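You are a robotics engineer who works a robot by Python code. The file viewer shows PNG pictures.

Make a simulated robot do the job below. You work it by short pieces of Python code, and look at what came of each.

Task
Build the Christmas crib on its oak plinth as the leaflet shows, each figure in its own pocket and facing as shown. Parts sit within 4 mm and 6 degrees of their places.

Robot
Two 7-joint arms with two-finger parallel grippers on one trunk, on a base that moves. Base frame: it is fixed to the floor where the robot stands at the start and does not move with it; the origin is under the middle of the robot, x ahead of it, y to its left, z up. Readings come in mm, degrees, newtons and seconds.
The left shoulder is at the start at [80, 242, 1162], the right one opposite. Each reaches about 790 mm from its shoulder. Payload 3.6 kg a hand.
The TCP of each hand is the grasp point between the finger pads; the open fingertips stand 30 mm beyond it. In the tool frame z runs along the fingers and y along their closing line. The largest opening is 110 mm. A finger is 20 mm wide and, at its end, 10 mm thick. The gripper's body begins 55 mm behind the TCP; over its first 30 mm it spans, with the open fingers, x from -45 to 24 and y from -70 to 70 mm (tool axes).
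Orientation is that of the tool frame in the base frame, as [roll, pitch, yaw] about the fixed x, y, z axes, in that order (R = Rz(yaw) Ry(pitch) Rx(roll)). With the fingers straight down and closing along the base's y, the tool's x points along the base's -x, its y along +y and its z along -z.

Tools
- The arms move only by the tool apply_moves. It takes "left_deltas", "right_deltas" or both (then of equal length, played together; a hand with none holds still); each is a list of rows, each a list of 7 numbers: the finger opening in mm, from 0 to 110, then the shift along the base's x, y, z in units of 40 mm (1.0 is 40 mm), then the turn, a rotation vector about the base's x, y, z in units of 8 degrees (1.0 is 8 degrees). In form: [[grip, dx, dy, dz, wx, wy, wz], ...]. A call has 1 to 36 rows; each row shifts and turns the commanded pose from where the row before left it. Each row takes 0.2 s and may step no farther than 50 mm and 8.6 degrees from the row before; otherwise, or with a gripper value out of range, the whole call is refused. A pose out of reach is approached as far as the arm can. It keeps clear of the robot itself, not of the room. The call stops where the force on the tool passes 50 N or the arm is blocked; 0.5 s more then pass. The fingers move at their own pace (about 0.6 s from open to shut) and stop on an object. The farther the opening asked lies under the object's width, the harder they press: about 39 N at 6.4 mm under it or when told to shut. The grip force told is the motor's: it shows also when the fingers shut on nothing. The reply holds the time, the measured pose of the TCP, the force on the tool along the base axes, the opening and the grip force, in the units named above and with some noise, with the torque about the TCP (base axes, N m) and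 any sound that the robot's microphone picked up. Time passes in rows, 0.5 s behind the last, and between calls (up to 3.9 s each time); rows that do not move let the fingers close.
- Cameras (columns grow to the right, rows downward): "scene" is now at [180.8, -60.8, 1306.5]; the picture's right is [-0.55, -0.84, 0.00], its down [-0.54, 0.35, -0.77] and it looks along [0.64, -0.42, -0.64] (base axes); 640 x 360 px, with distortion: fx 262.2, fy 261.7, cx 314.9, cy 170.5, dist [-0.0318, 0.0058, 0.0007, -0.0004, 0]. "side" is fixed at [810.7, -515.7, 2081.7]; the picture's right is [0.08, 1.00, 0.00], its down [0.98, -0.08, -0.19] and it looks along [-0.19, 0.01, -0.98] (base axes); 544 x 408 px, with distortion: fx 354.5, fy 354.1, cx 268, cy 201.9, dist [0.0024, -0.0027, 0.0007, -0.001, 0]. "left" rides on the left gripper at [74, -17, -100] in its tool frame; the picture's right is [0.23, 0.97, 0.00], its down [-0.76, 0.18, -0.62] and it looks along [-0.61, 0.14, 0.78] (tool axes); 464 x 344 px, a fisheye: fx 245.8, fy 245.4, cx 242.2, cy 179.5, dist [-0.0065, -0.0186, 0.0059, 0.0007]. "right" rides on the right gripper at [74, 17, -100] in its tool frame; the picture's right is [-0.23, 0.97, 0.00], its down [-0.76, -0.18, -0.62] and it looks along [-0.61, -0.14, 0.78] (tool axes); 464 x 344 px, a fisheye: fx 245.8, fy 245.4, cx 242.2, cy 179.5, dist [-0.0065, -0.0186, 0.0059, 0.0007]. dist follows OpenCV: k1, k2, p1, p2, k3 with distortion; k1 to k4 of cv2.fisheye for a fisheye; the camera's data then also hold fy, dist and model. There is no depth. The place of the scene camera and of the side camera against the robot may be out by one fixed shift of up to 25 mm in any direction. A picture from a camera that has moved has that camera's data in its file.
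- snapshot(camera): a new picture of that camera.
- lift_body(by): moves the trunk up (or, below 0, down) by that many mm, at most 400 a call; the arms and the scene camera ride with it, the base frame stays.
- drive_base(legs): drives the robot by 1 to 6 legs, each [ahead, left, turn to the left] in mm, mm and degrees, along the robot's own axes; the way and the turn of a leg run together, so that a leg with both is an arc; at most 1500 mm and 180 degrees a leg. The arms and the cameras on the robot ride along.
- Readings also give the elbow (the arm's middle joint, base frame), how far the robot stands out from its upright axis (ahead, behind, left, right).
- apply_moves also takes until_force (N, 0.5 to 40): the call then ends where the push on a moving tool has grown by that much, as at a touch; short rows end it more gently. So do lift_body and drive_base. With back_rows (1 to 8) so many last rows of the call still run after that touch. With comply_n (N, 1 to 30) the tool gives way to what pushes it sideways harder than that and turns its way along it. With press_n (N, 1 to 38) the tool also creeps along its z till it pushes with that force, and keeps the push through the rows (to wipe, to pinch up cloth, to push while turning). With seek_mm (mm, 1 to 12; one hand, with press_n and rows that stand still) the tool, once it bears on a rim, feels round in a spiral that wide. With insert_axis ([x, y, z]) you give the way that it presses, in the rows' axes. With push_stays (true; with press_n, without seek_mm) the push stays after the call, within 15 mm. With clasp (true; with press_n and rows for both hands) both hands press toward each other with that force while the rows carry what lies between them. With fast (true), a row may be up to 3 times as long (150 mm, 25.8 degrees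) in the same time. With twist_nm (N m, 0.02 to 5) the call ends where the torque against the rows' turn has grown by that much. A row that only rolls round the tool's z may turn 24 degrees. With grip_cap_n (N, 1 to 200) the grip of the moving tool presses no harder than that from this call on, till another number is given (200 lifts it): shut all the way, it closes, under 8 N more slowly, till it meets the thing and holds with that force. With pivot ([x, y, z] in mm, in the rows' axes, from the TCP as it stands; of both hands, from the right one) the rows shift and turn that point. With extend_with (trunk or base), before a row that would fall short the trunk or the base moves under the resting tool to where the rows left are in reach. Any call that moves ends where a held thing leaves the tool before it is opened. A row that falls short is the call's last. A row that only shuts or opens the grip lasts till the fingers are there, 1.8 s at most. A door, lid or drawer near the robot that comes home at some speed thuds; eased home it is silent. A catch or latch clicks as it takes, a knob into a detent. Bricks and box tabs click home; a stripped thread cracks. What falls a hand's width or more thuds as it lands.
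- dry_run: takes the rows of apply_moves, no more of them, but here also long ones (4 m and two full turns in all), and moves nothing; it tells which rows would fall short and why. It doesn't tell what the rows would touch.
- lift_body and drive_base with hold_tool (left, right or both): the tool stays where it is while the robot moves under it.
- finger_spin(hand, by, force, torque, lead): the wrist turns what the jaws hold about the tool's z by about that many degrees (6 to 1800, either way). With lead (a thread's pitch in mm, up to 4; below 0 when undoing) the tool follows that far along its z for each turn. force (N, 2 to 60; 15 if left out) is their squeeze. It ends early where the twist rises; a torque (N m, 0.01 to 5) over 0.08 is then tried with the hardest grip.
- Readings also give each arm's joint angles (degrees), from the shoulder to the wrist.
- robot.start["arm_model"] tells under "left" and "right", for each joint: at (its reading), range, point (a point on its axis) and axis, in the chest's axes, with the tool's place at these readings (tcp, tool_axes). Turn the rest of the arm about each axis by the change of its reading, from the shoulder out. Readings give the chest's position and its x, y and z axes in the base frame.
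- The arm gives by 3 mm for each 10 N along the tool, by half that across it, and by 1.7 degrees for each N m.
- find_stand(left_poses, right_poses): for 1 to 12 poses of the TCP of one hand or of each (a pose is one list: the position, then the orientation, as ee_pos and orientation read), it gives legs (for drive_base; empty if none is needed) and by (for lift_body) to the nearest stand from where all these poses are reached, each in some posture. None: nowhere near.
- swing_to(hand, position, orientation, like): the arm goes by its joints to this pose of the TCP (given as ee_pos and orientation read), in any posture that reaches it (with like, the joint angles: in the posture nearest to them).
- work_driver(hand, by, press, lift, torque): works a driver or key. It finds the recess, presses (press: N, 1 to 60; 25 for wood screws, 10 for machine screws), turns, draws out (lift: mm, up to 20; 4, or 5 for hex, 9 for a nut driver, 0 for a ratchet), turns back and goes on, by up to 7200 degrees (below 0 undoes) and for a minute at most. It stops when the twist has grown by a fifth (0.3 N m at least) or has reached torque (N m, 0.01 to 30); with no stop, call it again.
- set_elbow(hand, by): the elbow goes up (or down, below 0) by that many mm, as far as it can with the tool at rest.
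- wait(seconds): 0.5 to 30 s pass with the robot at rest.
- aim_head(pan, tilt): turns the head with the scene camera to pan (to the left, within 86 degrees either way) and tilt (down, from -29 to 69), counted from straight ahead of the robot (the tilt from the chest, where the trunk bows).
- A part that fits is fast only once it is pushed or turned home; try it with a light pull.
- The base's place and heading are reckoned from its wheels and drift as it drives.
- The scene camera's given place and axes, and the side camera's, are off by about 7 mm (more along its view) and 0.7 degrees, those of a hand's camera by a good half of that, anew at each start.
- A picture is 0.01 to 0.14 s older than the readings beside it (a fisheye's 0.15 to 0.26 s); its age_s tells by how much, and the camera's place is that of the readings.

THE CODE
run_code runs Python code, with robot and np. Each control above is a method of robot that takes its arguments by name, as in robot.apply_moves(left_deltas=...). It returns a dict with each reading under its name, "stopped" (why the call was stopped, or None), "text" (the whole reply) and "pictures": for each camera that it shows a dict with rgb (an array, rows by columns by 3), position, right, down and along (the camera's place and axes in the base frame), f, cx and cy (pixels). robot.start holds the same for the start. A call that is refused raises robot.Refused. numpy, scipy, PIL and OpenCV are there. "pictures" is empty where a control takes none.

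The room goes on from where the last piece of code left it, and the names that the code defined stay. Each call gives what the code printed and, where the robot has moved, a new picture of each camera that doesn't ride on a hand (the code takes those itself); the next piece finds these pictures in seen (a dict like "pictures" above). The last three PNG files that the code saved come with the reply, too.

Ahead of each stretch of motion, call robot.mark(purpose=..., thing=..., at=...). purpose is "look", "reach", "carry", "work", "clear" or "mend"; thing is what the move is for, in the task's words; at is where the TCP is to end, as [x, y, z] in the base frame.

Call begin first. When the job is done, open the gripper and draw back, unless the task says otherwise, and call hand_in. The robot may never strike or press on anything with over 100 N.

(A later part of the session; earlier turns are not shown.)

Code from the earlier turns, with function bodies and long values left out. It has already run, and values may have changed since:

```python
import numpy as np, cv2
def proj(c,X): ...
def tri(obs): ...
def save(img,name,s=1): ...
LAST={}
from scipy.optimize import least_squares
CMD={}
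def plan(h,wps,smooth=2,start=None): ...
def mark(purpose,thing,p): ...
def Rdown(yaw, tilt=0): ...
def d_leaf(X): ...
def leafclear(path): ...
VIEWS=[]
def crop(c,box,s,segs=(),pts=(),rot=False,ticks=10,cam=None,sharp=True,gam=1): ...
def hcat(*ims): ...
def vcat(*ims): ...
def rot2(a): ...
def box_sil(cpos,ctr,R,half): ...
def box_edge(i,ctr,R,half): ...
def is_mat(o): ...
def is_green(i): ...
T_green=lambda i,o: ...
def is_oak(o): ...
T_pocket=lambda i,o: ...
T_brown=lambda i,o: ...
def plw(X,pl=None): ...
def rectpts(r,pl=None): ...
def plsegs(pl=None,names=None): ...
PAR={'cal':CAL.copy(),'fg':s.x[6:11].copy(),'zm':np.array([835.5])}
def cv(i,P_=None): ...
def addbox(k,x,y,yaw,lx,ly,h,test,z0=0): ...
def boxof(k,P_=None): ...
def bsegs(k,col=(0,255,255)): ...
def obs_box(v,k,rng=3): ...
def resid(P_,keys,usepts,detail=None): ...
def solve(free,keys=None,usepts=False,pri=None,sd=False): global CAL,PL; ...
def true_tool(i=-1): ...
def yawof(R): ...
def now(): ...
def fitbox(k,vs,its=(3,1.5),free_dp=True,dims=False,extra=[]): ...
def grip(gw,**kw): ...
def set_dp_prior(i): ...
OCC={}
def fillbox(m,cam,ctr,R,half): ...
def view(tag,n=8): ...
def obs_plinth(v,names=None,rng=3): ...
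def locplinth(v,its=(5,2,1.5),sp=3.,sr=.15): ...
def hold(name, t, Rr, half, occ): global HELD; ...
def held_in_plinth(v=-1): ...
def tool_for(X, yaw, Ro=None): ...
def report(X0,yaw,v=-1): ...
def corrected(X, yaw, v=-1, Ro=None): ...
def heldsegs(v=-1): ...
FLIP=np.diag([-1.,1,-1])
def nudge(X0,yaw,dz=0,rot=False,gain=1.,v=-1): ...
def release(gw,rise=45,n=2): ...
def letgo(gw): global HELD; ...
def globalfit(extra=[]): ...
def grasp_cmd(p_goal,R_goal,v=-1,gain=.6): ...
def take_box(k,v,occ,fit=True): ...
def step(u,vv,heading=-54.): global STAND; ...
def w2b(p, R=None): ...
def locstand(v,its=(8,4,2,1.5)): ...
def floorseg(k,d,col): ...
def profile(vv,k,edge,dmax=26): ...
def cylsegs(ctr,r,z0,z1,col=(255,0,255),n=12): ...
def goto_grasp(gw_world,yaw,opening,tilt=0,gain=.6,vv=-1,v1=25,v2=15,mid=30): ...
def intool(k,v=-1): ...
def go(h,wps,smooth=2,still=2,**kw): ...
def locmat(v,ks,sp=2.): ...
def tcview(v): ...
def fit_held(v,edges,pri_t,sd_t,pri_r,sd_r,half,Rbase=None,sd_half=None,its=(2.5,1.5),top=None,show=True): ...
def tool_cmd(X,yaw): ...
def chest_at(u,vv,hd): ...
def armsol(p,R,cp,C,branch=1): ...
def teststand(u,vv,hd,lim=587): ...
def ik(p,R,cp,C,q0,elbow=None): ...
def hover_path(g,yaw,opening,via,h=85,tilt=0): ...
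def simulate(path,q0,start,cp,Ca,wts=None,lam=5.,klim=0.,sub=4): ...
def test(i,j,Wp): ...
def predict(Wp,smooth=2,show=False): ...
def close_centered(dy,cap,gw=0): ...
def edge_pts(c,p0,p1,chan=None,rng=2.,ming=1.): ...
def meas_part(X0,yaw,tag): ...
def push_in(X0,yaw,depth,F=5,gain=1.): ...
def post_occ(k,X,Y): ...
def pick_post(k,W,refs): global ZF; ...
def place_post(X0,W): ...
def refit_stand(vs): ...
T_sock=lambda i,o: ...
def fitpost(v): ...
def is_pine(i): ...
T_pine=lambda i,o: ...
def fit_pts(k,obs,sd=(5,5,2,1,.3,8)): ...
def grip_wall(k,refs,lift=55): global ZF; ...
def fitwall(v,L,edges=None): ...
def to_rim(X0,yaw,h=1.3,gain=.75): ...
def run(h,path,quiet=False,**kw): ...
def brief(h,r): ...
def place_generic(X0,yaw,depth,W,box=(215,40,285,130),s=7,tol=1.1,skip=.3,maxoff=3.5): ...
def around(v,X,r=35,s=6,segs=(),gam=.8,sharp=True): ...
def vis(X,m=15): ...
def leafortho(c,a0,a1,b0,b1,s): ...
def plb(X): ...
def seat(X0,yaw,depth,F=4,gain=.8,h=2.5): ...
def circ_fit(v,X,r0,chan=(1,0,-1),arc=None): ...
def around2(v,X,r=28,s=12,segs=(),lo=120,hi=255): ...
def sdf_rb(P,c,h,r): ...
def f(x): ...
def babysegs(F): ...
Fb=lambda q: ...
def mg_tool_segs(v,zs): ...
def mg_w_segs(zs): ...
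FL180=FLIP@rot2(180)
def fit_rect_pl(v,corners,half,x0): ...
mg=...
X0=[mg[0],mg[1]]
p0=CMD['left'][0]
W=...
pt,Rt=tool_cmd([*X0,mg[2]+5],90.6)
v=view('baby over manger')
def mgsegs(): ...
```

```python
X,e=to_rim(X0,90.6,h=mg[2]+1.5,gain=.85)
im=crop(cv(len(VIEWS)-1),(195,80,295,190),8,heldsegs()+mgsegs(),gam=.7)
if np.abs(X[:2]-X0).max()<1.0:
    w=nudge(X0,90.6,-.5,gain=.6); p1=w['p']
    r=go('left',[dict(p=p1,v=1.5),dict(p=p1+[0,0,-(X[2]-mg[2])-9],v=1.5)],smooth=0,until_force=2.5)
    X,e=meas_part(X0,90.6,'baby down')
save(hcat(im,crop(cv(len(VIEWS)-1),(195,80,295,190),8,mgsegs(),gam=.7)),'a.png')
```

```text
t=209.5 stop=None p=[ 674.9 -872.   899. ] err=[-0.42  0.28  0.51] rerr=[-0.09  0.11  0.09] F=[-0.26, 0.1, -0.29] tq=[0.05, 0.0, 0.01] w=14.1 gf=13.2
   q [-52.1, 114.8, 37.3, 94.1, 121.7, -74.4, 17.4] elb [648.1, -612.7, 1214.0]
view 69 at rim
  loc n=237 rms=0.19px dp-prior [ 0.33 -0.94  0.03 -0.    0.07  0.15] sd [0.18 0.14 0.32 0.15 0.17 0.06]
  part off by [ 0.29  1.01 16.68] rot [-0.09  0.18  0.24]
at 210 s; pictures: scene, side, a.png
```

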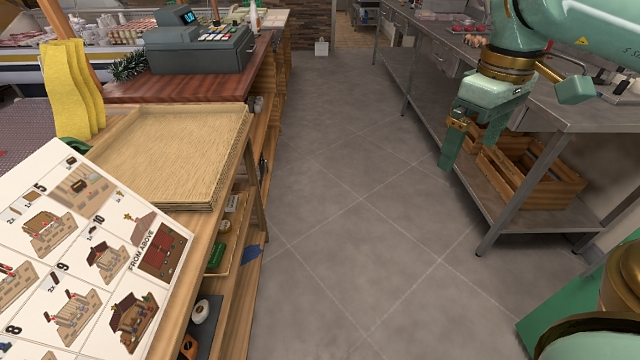

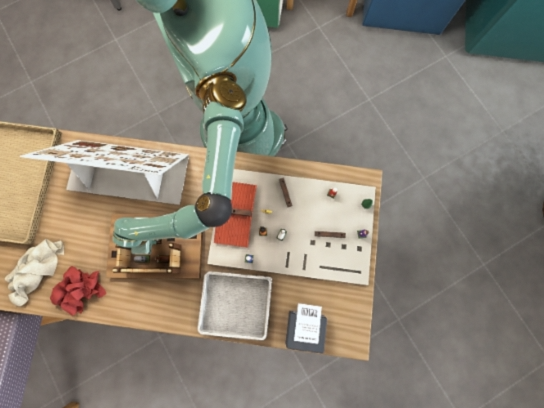

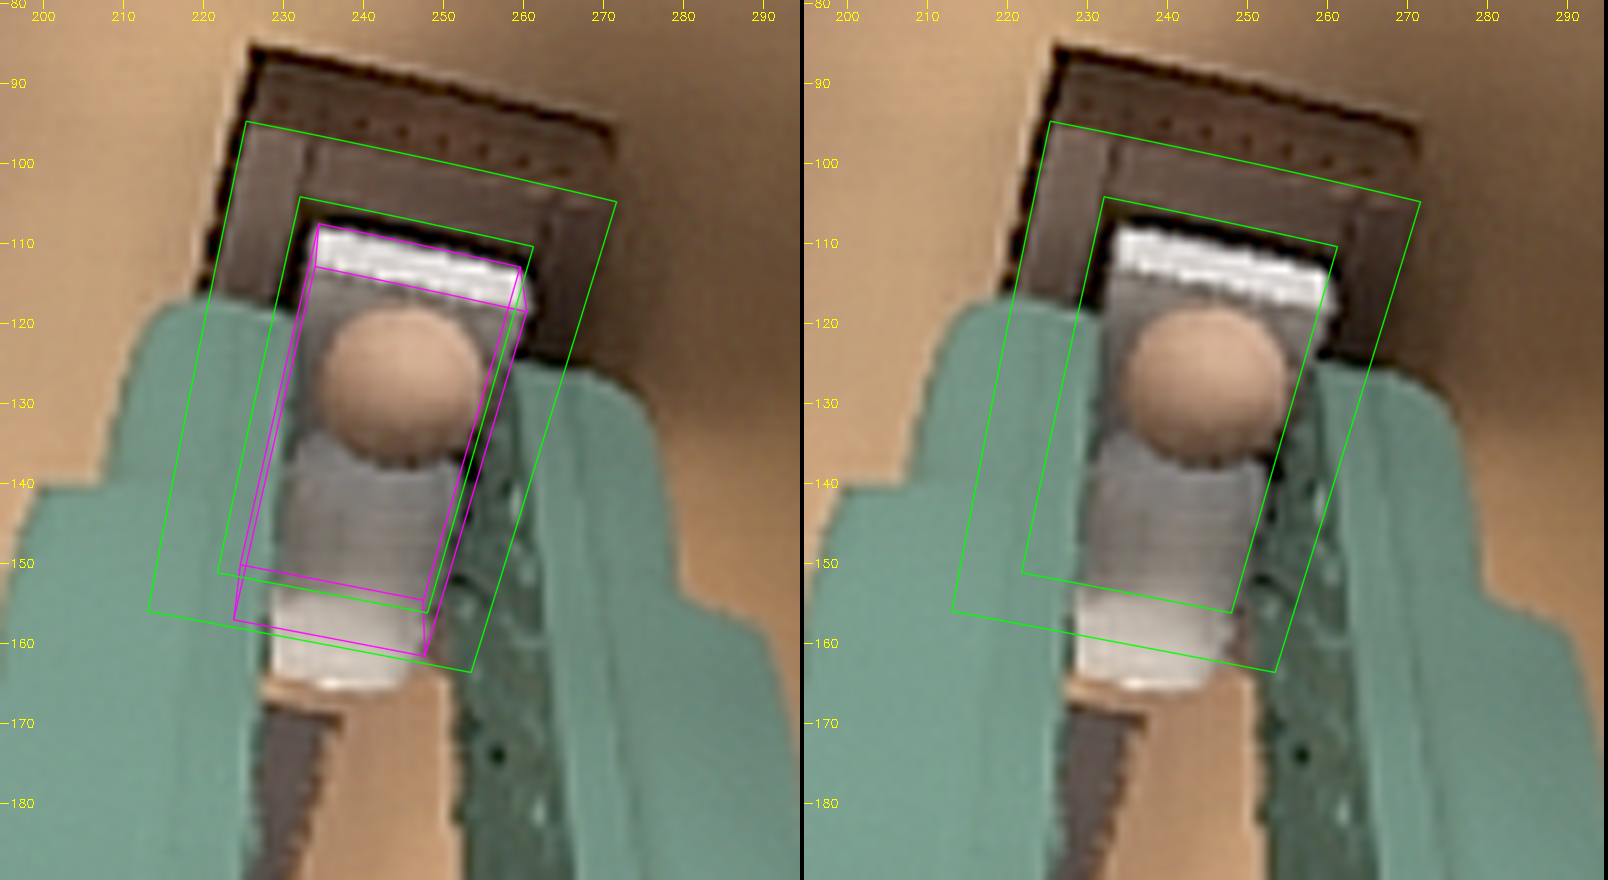

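```python
w=nudge(X0,90.6,-.8,gain=.55); p1=w['p']
r=go('left',[dict(p=p1,v=1.5),dict(p=p1+[0,0,-(X[2]-mg[2])-9],v=1.5)],smooth=0,until_force=2.5)
X,e=meas_part(X0,90.6,'baby down'); print('below rim',mg[2]-X[2])
save(hcat(crop(cv(len(VIEWS)-1),(195,80,295,190),8,mgsegs()+heldsegs(),gam=.7),crop(cv(len(VIEWS)-1),(195,80,295,190),8,[],gam=.7)),'a.png')
```

```text
t=211.8 stop=stopped in row 9 (left hand): the force on the tool changed by as much as was asked; the commanded pose now lies on the row's line, as far along as th p=[ 675.5 -871.9  889.8] err=[0.38 0.92 3.72] rerr=[-0.09  0.11  0.09] F=[-0.2, 0.4, 1.1] tq=[0.0, 0.01, 0.01] w=14.1 gf=13.5
   q [-53.6, 115.4, 37.3, 93.6, 121.1, -72.6, 16.9] elb [649.2, -615.2, 1211.4]
view 70 baby down
  loc n=258 rms=0.18px dp-prior [-0.5  -1.2  -0.55  0.01  0.1   0.13] sd [0.17 0.12 0.31 0.15 0.19 0.06]
  part off by [-0.    0.36  7.54] rot [-0.06  0.21  0.21]
below rim 6.537624013649744
at 212 s; pictures: scene, side, a.png
```

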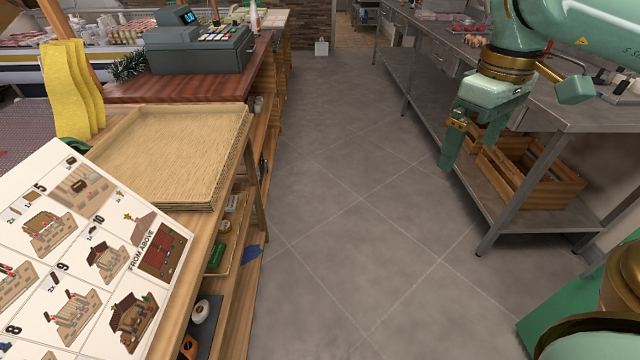

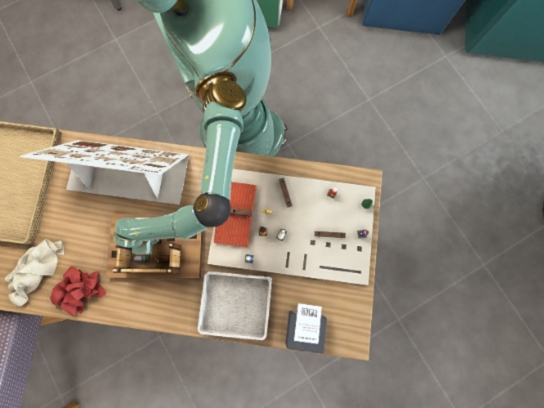

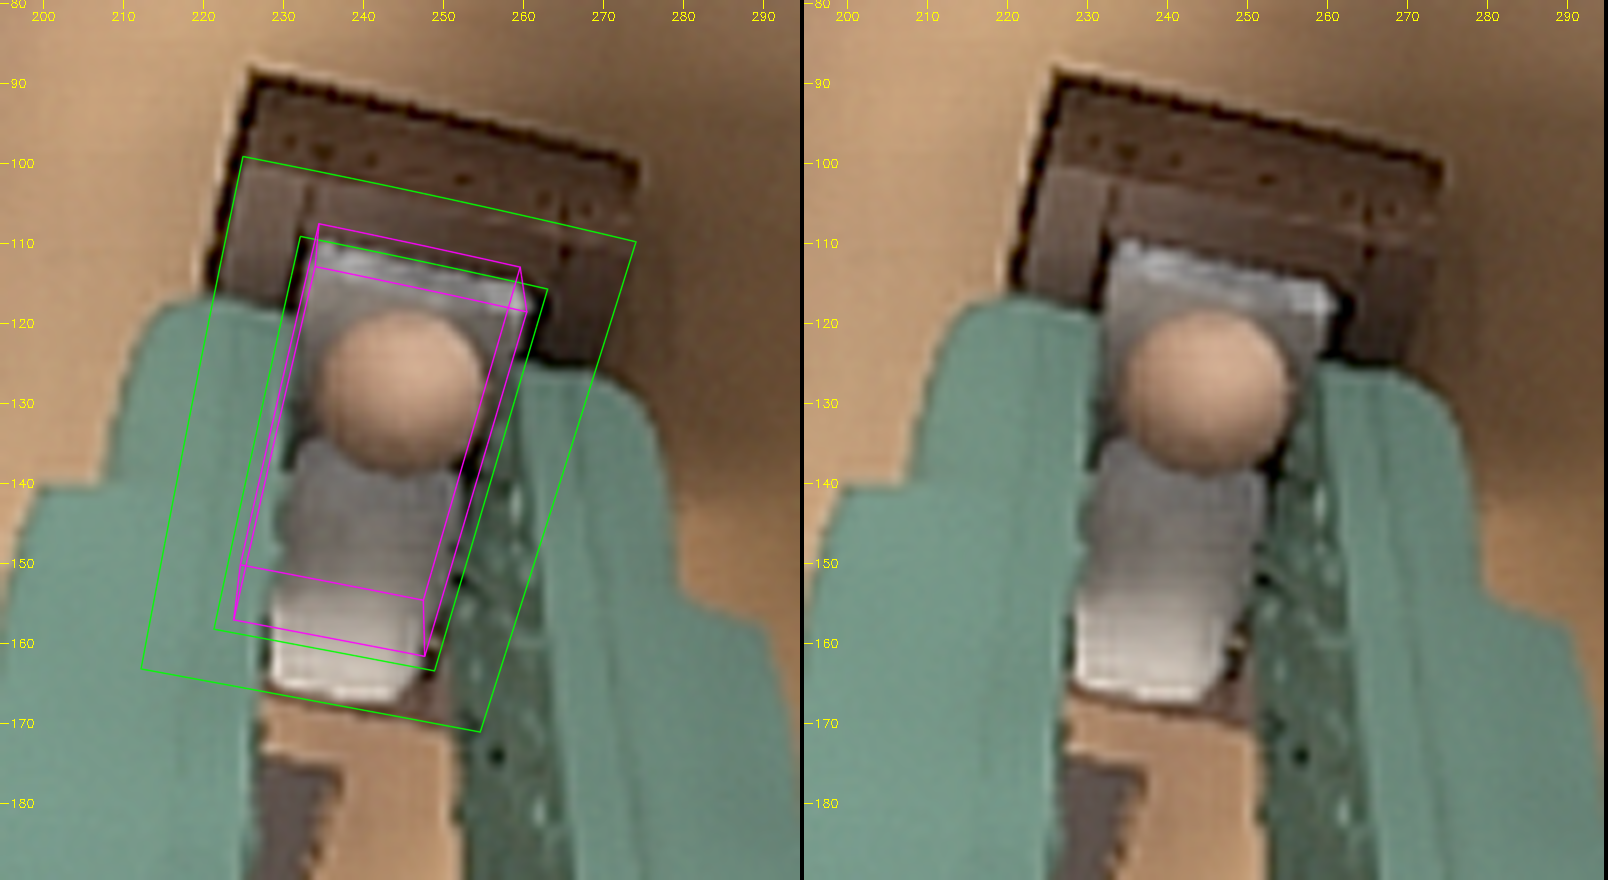

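```python
def gallery(X,segs=(),n=12,r=40,s=4,fn='a.png',gam=.6,skip=('gripped',)):
    L_=[x for x in vis(X) if not any(k in x[1] for k in skip)]; print([(x[0],x[2]) for x in L_])
    L_=sorted(L_,key=lambda x:x[2])[:n]; ims=[]
    for x in L_:
        im=around(x[0],X,r,s,segs,gam=gam); cv2.putText(im,str(x[0]),(im.shape[1]//2,im.shape[0]-8),0,.7,(255,0,0),2); ims.append(im)
    if ims: save(vcat(*[hcat(*ims[i:i+4]) for i in range(0,len(ims),4)]),fn)
gallery([703.9,-150,865],bsegs('joseph'),r=42)
gallery([762.7,-551.9,860],bsegs('mary'),r=42,fn='b.png')
```

```text
[(10, 248), (16, 305), (17, 248), (19, 279), (27, 210), (32, 182), (37, 167), (50, 297)]
[(0, 471), (1, 307), (2, 355), (16, 352), (17, 304), (19, 329), (39, 343), (40, 339), (42, 214), (44, 256), (48, 255), (50, 291), (51, 325), (52, 324)]
at 212 s; pictures: a.png, b.png
```

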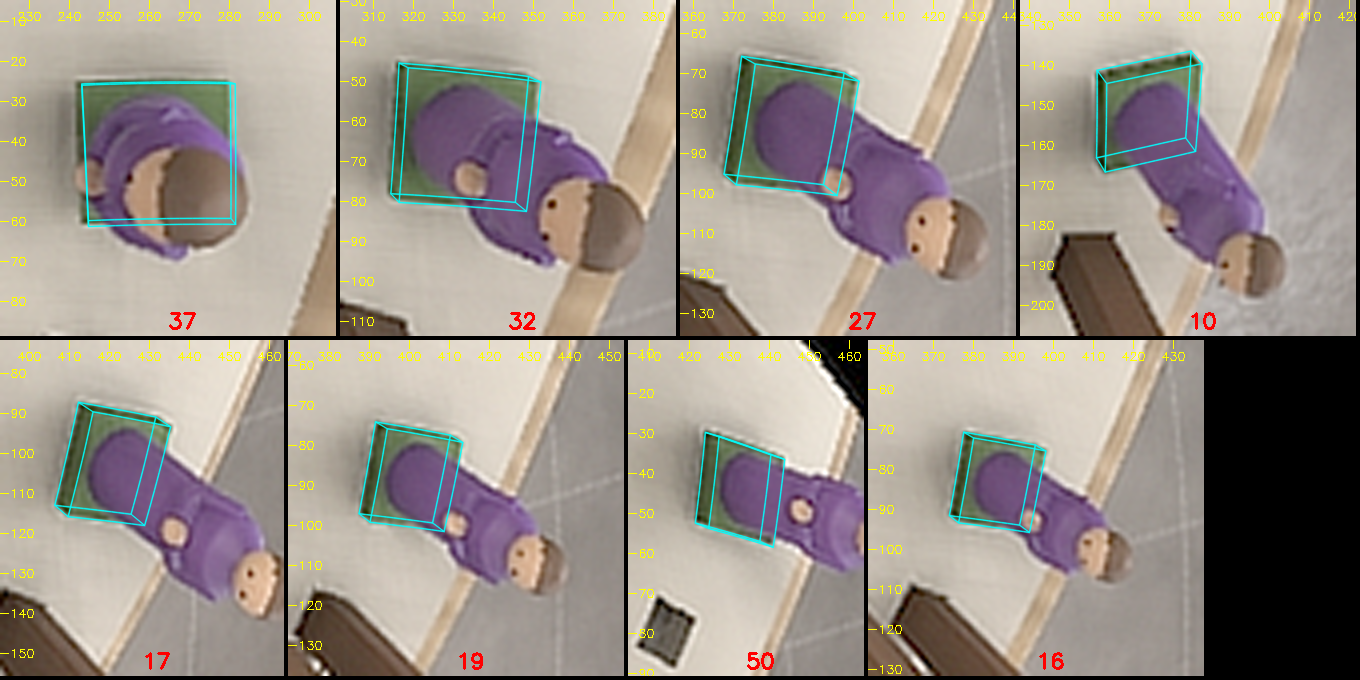

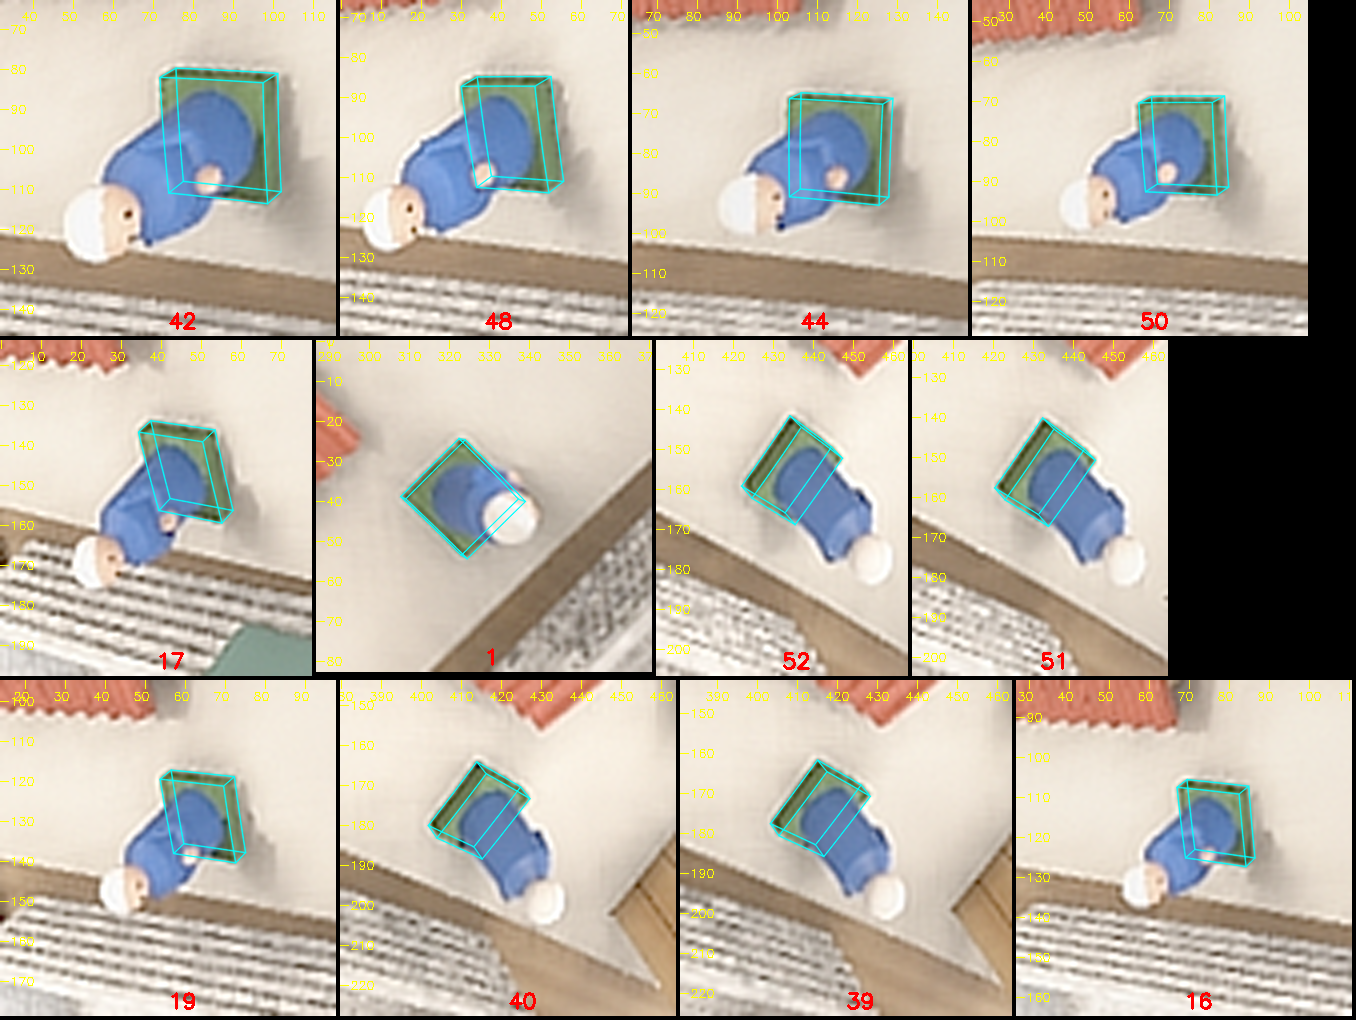

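```python
def inbase(k,X): b=PAR['b_'+k]; return rot2(b[2]).T@(X-[b[0],b[1],836.5])
fitbox('joseph',[27,32,37,17]); 
for nm,o in dict(head=[(37,(271,53.8)),(32,(365,85.5)),(27,(423.3,110.8)),(10,(395.5,189.8)),(19,(431.5,110))],hand=[(37,(244.8,48.5)),(32,(334,73.5)),(27,(395.7,97.3)),(17,(436,119)),(50,(447.8,49.5)),(19,(411,100))],shR=[(32,(353,95)),(27,(409.5,116.5)),(37,(266,68.5))],shL=[(32,(357,64)),(27,(416,90.5)),(37,(266,32.5))]).items():
    X,res=tri([(cv(v),q) for v,q in o]); print('J',nm,inbase('joseph',X),np.abs(res).max())
for nm,o in dict(head=[(42,(57,119)),(48,(13.7,119)),(44,(93.5,95)),(52,(454.3,177.2)),(1,(335,44.3))],hand=[(42,(83.3,107.2)),(48,(35.7,109)),(44,(114.7,86)),(50,(68.5,88))],shL=[(42,(68,124)),(44,(100.5,98.3))]).items():
    X,res=tri([(cv(v),q) for v,q in o]); print('M',nm,inbase('mary',X),np.abs(res).max())
bj=PAR['b_joseph']; bm=PAR['b_mary']
SJ=cylsegs(bj[:2],11,842.5,885,n=24); SM=cylsegs(bm[:2],11,842.5,873,n=24)
save(vcat(hcat(around(32,[704,-150,875],42,8,SJ,gam=.7),around(27,[704,-150,875],42,8,SJ,gam=.7)),hcat(around(42,[762.7,-551.9,865],37,9,SM,gam=.9),around(52,[762.7,-551.9,865],28,12,SM,gam=.9))),'a.png')
print([ (j['range']) for j in robot.start['arm_model']['left']['joints']] if 'joints' in robot.start['arm_model']['left'] else robot.start['arm_model']['left'])
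```

```text
joseph [ 702.76 -151.23  -86.28   27.78   27.87    6.5 ] [40, 52, 49, 35] {(27, 'b_joseph'): [(3, 5, 0.05, 0.03), (6, 3, -0.11, 0.1), (8, 23, 0.06, 0.09), (11, 9, -0.09, 0.09)], (32, 'b_joseph'): [(3, 6, -0.02, 0.07), (6, 5, 0.01, 0.07), (8, 30, 0.05, 0.17), (11, 11, -0.12, 0.1)], (37, 'b_joseph'): [(3, 10, -0.06, 0.12), (7, 4, 0.05, 0.08), (8, 35, -0.02, 0.08)], (17, 'b_joseph'): [(3, 4, 0.11, 0.08), (6, 7, -0.11, 0.04), (8, 17, -0.12, 0.09), (11, 7, 0.11, 0.09)]}
J head [-0.48  0.04 63.94] 1.3
J hand [12.02 -0.11 42.61] 1.2
J shR [ 0.18 10.78 50.06] 0.3
J shL [  0.2  -10.52  50.12] 0.5
M head [-0.43 -0.23 47.68] 2.1
M hand [10.47 -0.16 25.53] 0.8
M shL [ -0.69 -11.15  34.59] 0.4
{'at': [127.75, 13.33, -92.8, 112.02, 147.99, -100.67, 127.58], 'range': [[-66.0, 170.0], [-23.0, 147.0], [-147.0, 147.0], [2.0, 144.0], [-164.0, 164.0], [-164.0, 164.0], [-172.0, 172.0]], 'point': [[19.4, 173.9, 0.2], [19.4, 242.0, 0.1], [91.4, 263.5, 55.9], [265.6, 285.6, 189.1], [280.2, 190.2, 194.5], [262.2, -3.2, 169.4], [271.4, -3.2, 115.1]], 'axis': [[0.0, -1.0, 0.0002], [-0.6125, 0.0002, 0.7904], [-0.7692, -0.2306, -0.596], [0.6029, 0.0473, -0.7964], [0.092, 0.9875, 0.1283], [-0.7604, 0.5283, 0.3776], [-0.1679, 0.0004, 0.9858]], 'slides': [False, False, False, False, False, False, False], 'tcp': [294.1, -3.3, -17.9], 'tool_axes': [[-0.9858, 0.0001, -0.1679], [0.0002, 1.0, -0.0003], [0.1679, -0.0004, -0.9858]]}
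at 212 s; pictures: a.png
```

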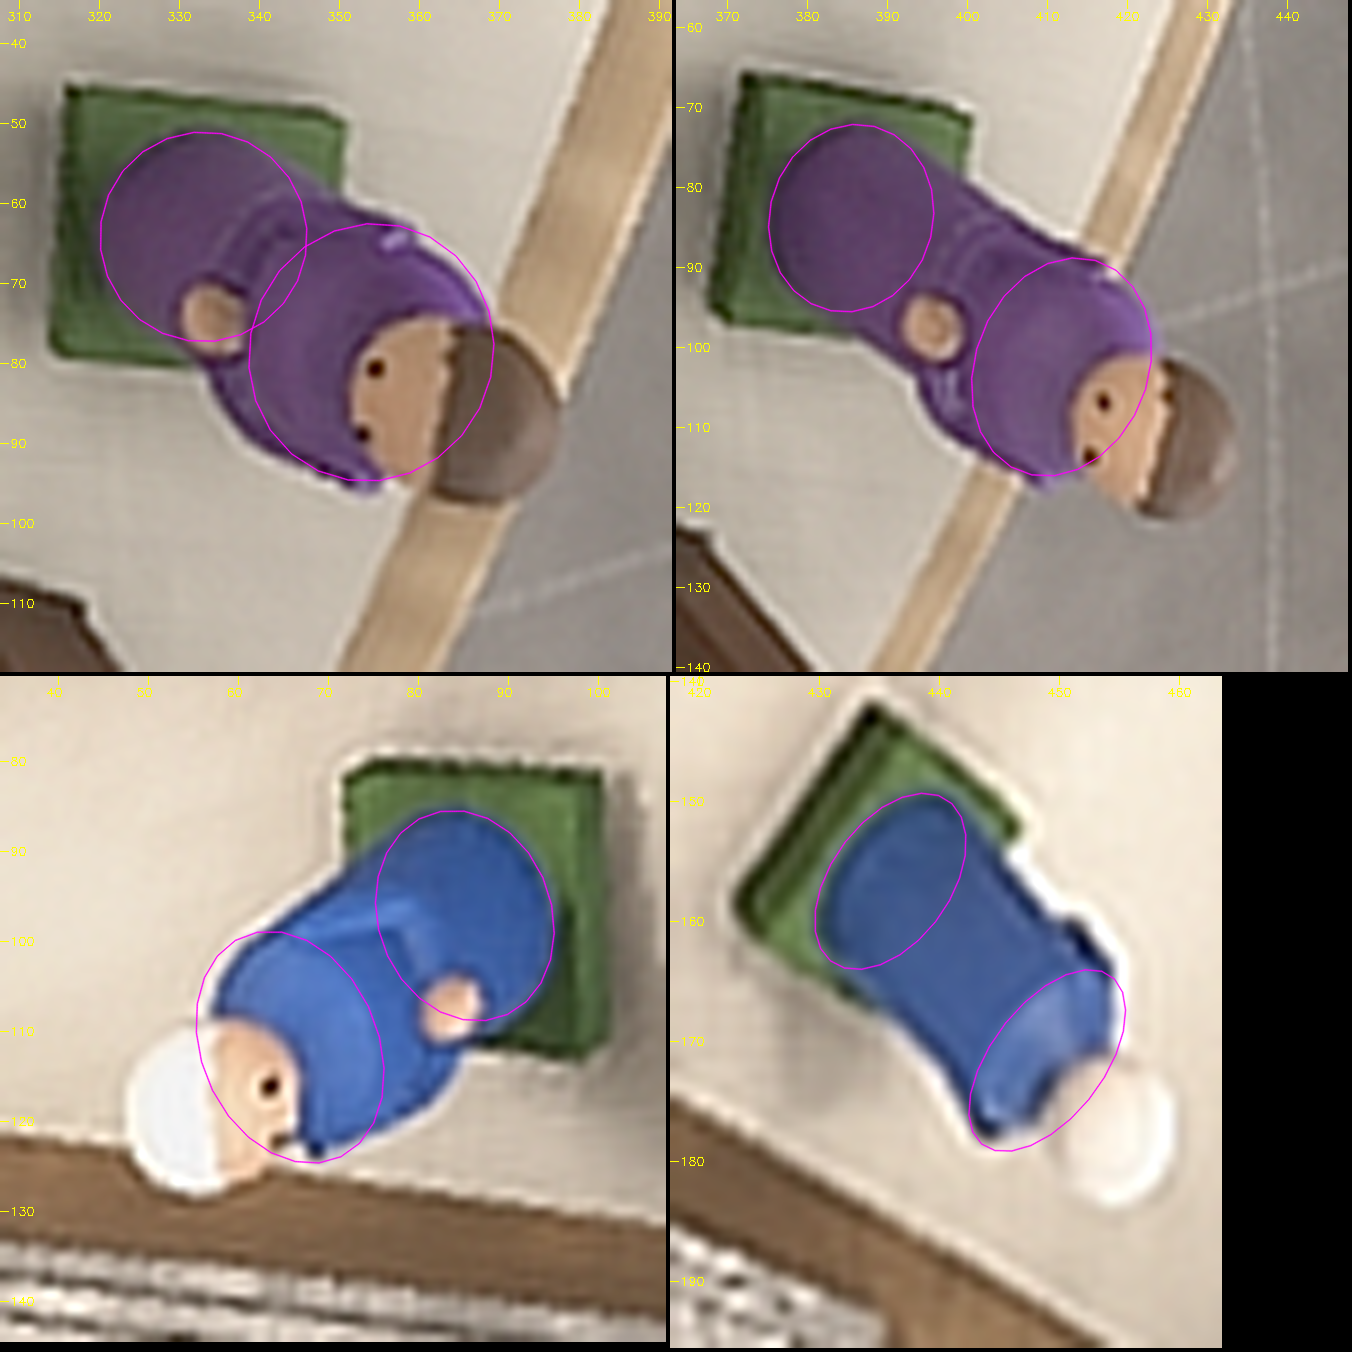

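```python
def chain(legs,q=None,start=None,show=False):
    q=LAST['left_joint angles'] if q is None else q; st=start or CMD['left']; cp=np.array(LAST['chest position']); Ca=LAST['chest axes']; t=np.linspace(0,1,15)[:,None]
    for nm,Wp in legs:
        path=plan('left',Wp,2,start=st); o=simulate(path,q,st,cp,Ca)
        cl=[d_leaf(np.vstack([S+(E-S)*t,E+(Wr-E)*t])).min() for _,(S,E,Wr),_ in o]; Q=np.array([x[0] for x in o])
        lo=min(o,key=lambda x:x[1][1][2])[1][1]
        if show:
            for x in o: print('    ',np.round(x[0]),np.round(x[1][1]),round(x[2],1))
        print(f'{nm}: rows {len(path)} arm-leaf {min(cl):.0f} hand-leaf {leafclear(path):.0f} low elbow',np.round(lo),f'miss {max(x[2] for x in o):.1f} J7 {Q[:,6].min():.0f}..{Q[:,6].max():.0f} end',np.round(o[-1][0]),np.round(o[-1][1][1]))
        q=o[-1][0]; st=path[-1]
    return q,st
def wb(p): return w2b(np.array(p,float),np.eye(3))[0]
YO=w2b(np.zeros(3),Rdown(0))[1]@Rdown(0).T
def Rw(yaw,tilt=0): return YO@Rdown(yaw,tilt)
p0=CMD['left'][0]
jp=wb([bj[0],bj[1],836.5+62]); mp=wb([bm[0],bm[1],836.5+53])
toJ=[dict(p=p0+[0,0,30],v=22,g=24),dict(p=plb([-88,30,105]),v=35),dict(p=plb([-100,115,125]),g=34,v=45),dict(p=[690,-560,975],R=Rw(bj[2]),g=42,v=48),dict(p=jp+[0,-70,72],v=48),dict(p=jp+[0,0,52],v=30),dict(p=jp,v=18)]
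Jpl=[dict(p=jp+[0,0,25],v=20),dict(p=jp+[0,-70,85],v=40),dict(p=[690,-560,1000],R=Rw(-140),v=48),dict(p=plb([-95,110,175]),R=Rw(-184.3),v=45),dict(p=plb([-85,-30,150]),v=40),dict(p=plb([-75,-54,105]),v=25),dict(p=plb([-75,-54,62]),v=14)]
for yw,ypl in((-280.7,-184.3),(-100.7,-4.3)):
    toM=[dict(p=plb([-75,-54,115]),v=25),dict(p=plb([-90,-10,150]),v=35),dict(p=plb([-85,150,150]),R=Rw((yw-184.3)/2),v=45),dict(p=mp+[-10,-20,70],R=Rw(yw),v=40),dict(p=mp+[0,0,45],v=25),dict(p=mp,v=18)]
    Mpl=[dict(p=mp+[0,0,25],v=20),dict(p=mp+[-20,-40,90],v=40),dict(p=plb([-85,130,165]),R=Rw(ypl),v=40),dict(p=plb([-77,60,125]),v=30),dict(p=plb([-75,54,95]),v=25),dict(p=plb([-75,54,53]),v=14)]
    chain([('toJ',toJ),('Jpl',Jpl),('toM',toM),('Mpl',Mpl)])
```

```text
toJ: rows 24 arm-leaf 160 hand-leaf 77 low elbow [ 488. -337. 1034.] miss 0.0 J7 -74..44 end [ -39.   42.  122.   51.   76. -136.  -74.] [ 488. -337. 1034.]
Jpl: rows 27 arm-leaf 158 hand-leaf 105 low elbow [ 493. -343. 1028.] miss 0.0 J7 -73..-21 end [-64. 121.  53.  86. 124. -81. -69.] [ 640. -657. 1200.]
toM: rows 22 arm-leaf 160 hand-leaf 79 low elbow [ 530. -418.  976.] miss 11.9 J7 -170..-62 end [ -18.   44.   62.  101.  123. -162. -170.] [ 530. -418.  976.]
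Mpl: rows 25 arm-leaf 159 hand-leaf 107 low elbow [ 532. -415.  981.] miss 0.0 J7 -169..-51 end [-64. 101.  58. 104. 117. -90. -63.] [ 651. -550. 1174.]
toJ: rows 24 arm-leaf 160 hand-leaf 77 low elbow [ 488. -337. 1034.] miss 0.0 J7 -74..44 end [ -39.   42.  122.   51.   76. -136.  -74.] [ 488. -337. 1034.]
Jpl: rows 27 arm-leaf 158 hand-leaf 105 low elbow [ 493. -343. 1028.] miss 0.0 J7 -73..-21 end [-64. 121.  53.  86. 124. -81. -69.] [ 640. -657. 1200.]
toM: rows 21 arm-leaf 160 hand-leaf 95 low elbow [ 532. -390. 1007.] miss 0.0 J7 -69..3 end [ -29.   48.   62.   99.  112. -138.   -8.] [ 532. -390. 1007.]
Mpl: rows 25 arm-leaf 162 hand-leaf 59 low elbow [ 534. -388. 1011.] miss 0.0 J7 -7..124 end [-64.  99.  57. 104. 114. -87. 114.] [ 650. -542. 1171.]
at 212 s; pictures: none, as the robot has not moved
```

```python
mark('clear','baby',p0+[0,0,30])
letgo(22)
OCC['baby']=[(np.array([-67,0,18.]),np.eye(3),np.array([8,16,10.]))]
v=view('baby released'); locplinth(v); vB=v
mark('reach','Joseph',jp)
r=go('left',toJ)
v=view('at joseph'); locmat(v,['beam2','sockB','sockC','joseph']); fitbox('joseph',[v]); intool('joseph')
save(hcat(crop(cv(v),(100,0,400,230),3,bsegs('joseph')+bsegs('sockB')+bsegs('beam2'),ticks=20),crop(cv(vB),(195,80,295,190),6.3,[],gam=.7)),'a.png')
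```

```text
t=212.3 stop=None p=[ 675.5 -872.3  889.6] err=[ 0.38  0.52 -0.2 ] rerr=[-0.09  0.11  0.09] F=[0.2, 0.35, 1.15] tq=[0.02, -0.03, -0.03] w=22.4 gf=0.0
   q [-53.7, 115.5, 37.3, 93.5, 121.1, -72.6, 16.8] elb [648.2, -615.6, 1210.2]
view 71 baby released
  loc n=279 rms=0.24px dp-prior [-0.51 -1.18 -0.57  0.    0.08  0.11] sd [0.16 0.09 0.17 0.11 0.18 0.05]
t=217.6 stop=None p=[ 701.3 -147.9  901. ] err=[-0.54  1.7   2.5 ] rerr=[ 0.   -0.    0.22] F=[-0.15, 0.39, 0.16] tq=[-0.01, -0.02, 0.0] w=41.7 gf=0.1
   q [-45.8, 39.1, 113.9, 50.4, 85.6, -129.9, -72.8] elb [474.4, -325.1, 1045.3]
view 72 at joseph
  locmat 72 [69, 48, 0, 91] [ 0.36  0.84 -0.78 -0.9  -0.34  0.22] sd [0.29 0.22 0.48]
joseph [ 702.88 -151.19  -85.57   27.78   27.87    6.51] [90] {(72, 'b_joseph'): [(2, 38, -0.01, 0.16), (7, 4, 0.01, 0.11), (8, 33, 0.02, 0.16), (11, 15, -0.05, 0.11)]}
  underside in tool [-0.19  0.46 62.63] rot [-0.22  0.95  0.26] tcp [ 702.09 -150.03  899.13]
at 218 s; pictures: scene, side, a.png
```

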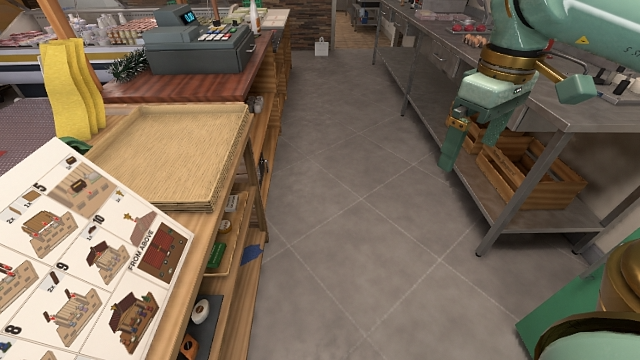

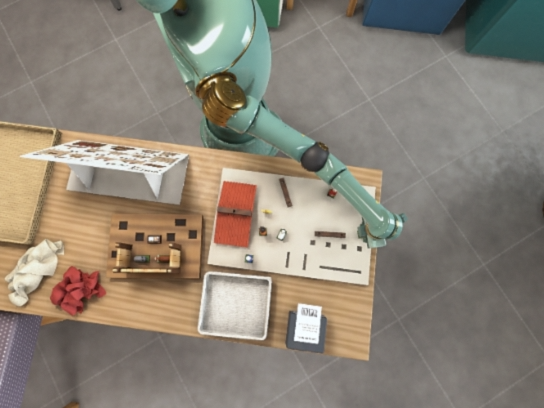

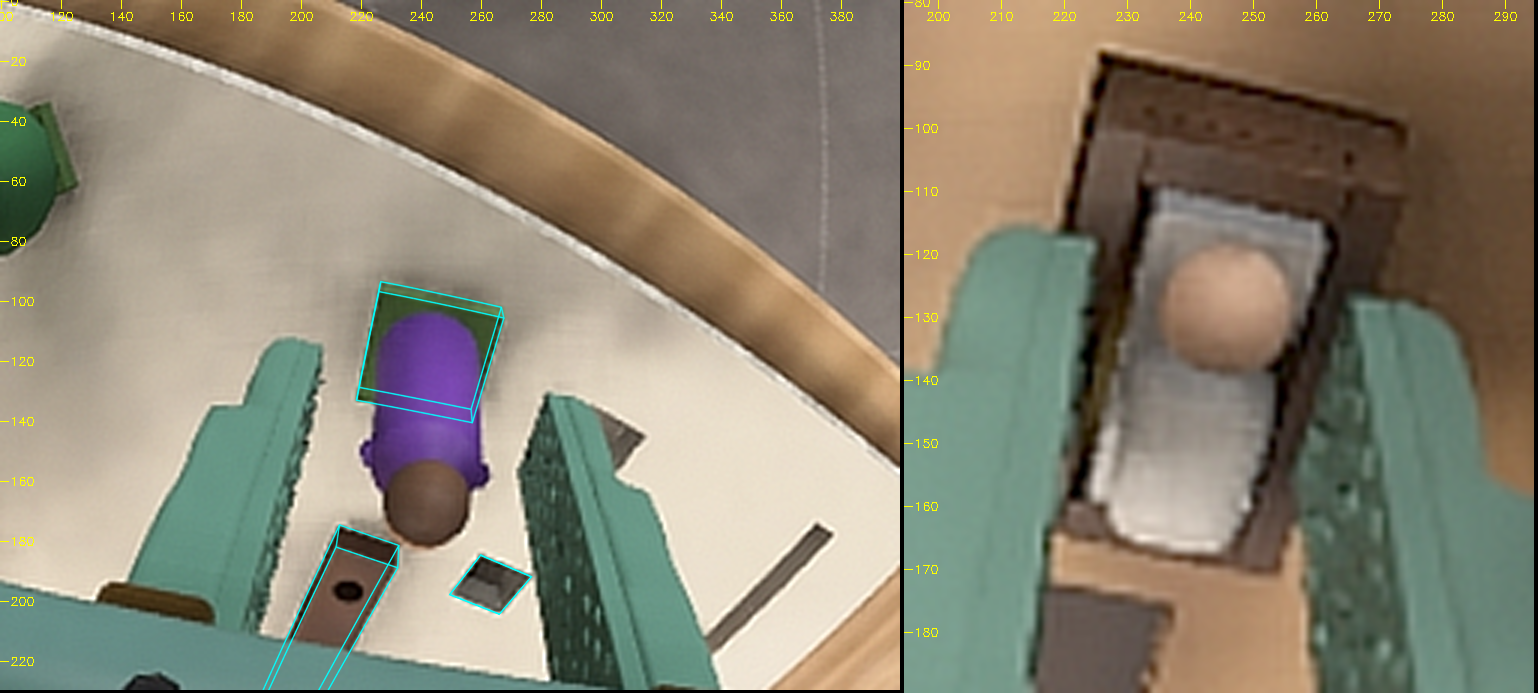

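```python
r=close_centered(0.4,20)
v=view('joseph gripped'); locmat(v,['beam2','sockB','sockC'])
PAR['b_joseph'][5]=6
take_box('joseph',v,[([0,0,3],[15,15,4]),([0,0,38],[13,14,36])])
save(hcat(crop(cv(v),(195,80,295,200),8,heldsegs()+bsegs('sockB')+bsegs('beam2'),gam=.7),crop(cv(v),(195,80,295,200),8,[],gam=.7)),'a.png')
```

```text
t=219.1 stop=None p=[ 701.5 -148.2  901.1] err=[-0.34  1.4   2.6 ] rerr=[ 0.   -0.    0.22] F=[0.2, 0.12, -0.15] tq=[-0.02, -0.01, -0.03] w=19.7 gf=19.1
   q [-45.8, 39.1, 113.8, 50.6, 85.6, -129.9, -72.7] elb [474.4, -325.1, 1045.3]
view 73 joseph gripped
  locmat 73 [16, 4, 0] [ 0.9  -0.26 -0.    0.    0.    0.02] sd [0.43 1.1  1.08]
joseph [ 702.76 -151.6   -86.05   27.78   27.89    6.  ] [76] {(73, 'b_joseph'): [(2, 38, -0.01, 0.15), (8, 22, 0.27, 0.14), (11, 16, -0.28, 0.15)]}
held joseph [-0.11 -0.04 63.51] [ 0.05 -0.   -0.02]
at 219 s; pictures: scene, side, a.png
```

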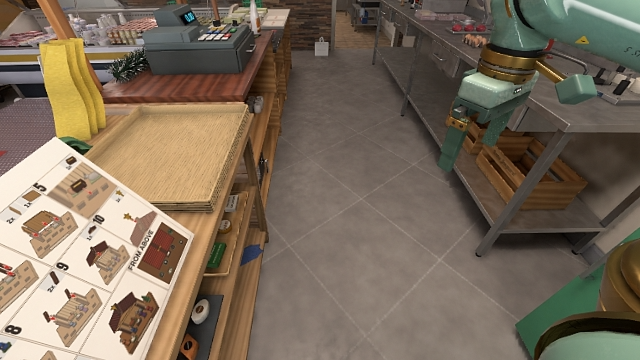

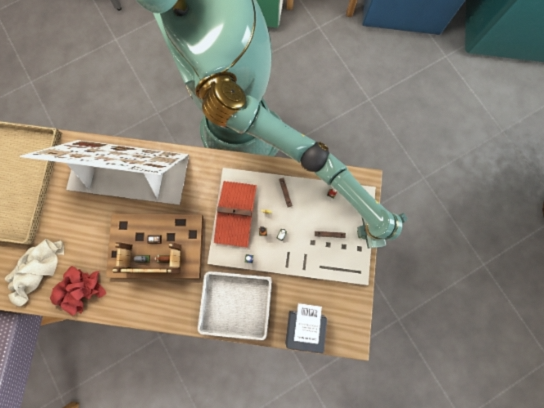

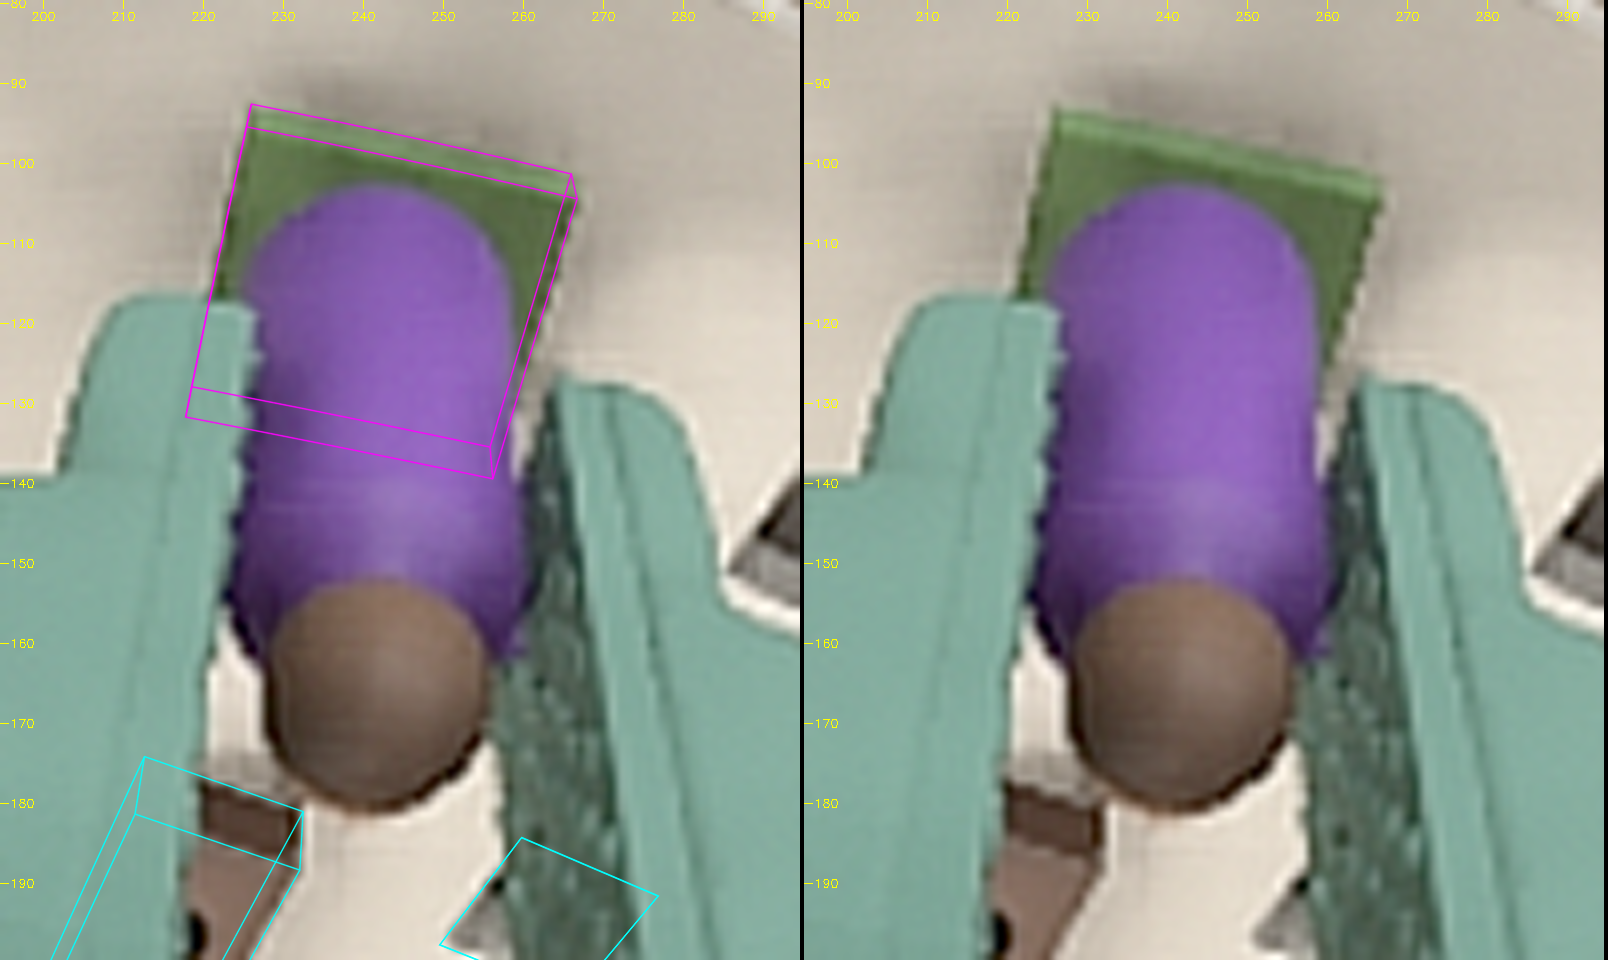

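```python
X0=[-75,-54]; pt,Rt=tool_cmd([*X0,6],180); p0=CMD['left'][0]
W=[dict(p=p0+[0,0,25],v=20),dict(p=p0+[0,-70,85],v=40),dict(p=[690,-540,1003],R=Rw(-140),v=48),dict(p=plb([-92,110,165]),R=Rt,v=45),dict(p=plb([-82,-30,140]),v=40),dict(p=pt+[0,0,40],v=25),dict(p=pt,v=14)]
o=predict(W)
mark('carry','Joseph',pt-[0,0,11])
r=go('left',W)
v=view('joseph over pocket'); locplinth(v); X,e=report(X0,180)
save(hcat(crop(cv(v),(60,0,420,230),3,plsegs()+heldsegs(),gam=.7,ticks=20),crop(cv(v),(210,75,280,145),9,plsegs()+heldsegs(),gam=.7)),'a.png')
```

```text
predict: arm-leaflet 160 hand-leaflet 108 lowest elbow 1046 miss 0.0 end q [-64. 121.  55.  86. 124. -83. -68.] [ 642. -654. 1198.]
t=224.8 stop=None p=[ 660.7 -926.1  915.1] err=[-1.97  1.5   0.27] rerr=[-0.04  0.2   0.21] F=[-0.22, 0.01, -0.66] tq=[0.0, 0.01, -0.04] w=19.7 gf=18.8
   q [-54.6, 125.9, 38.1, 86.2, 129.6, -73.1, -74.3] elb [632.8, -664.2, 1232.4]
view 74 joseph over pocket
  loc n=296 rms=0.12px dp-prior [-0.52 -0.98 -0.61  0.12 -0.1  -0.12] sd [0.29 0.19 0.52 0.12 0.13 0.07]
  part off by [-2.34  0.45  4.85] rot [ 0.16  0.1  -0.02]
at 225 s; pictures: scene, side, a.png
```

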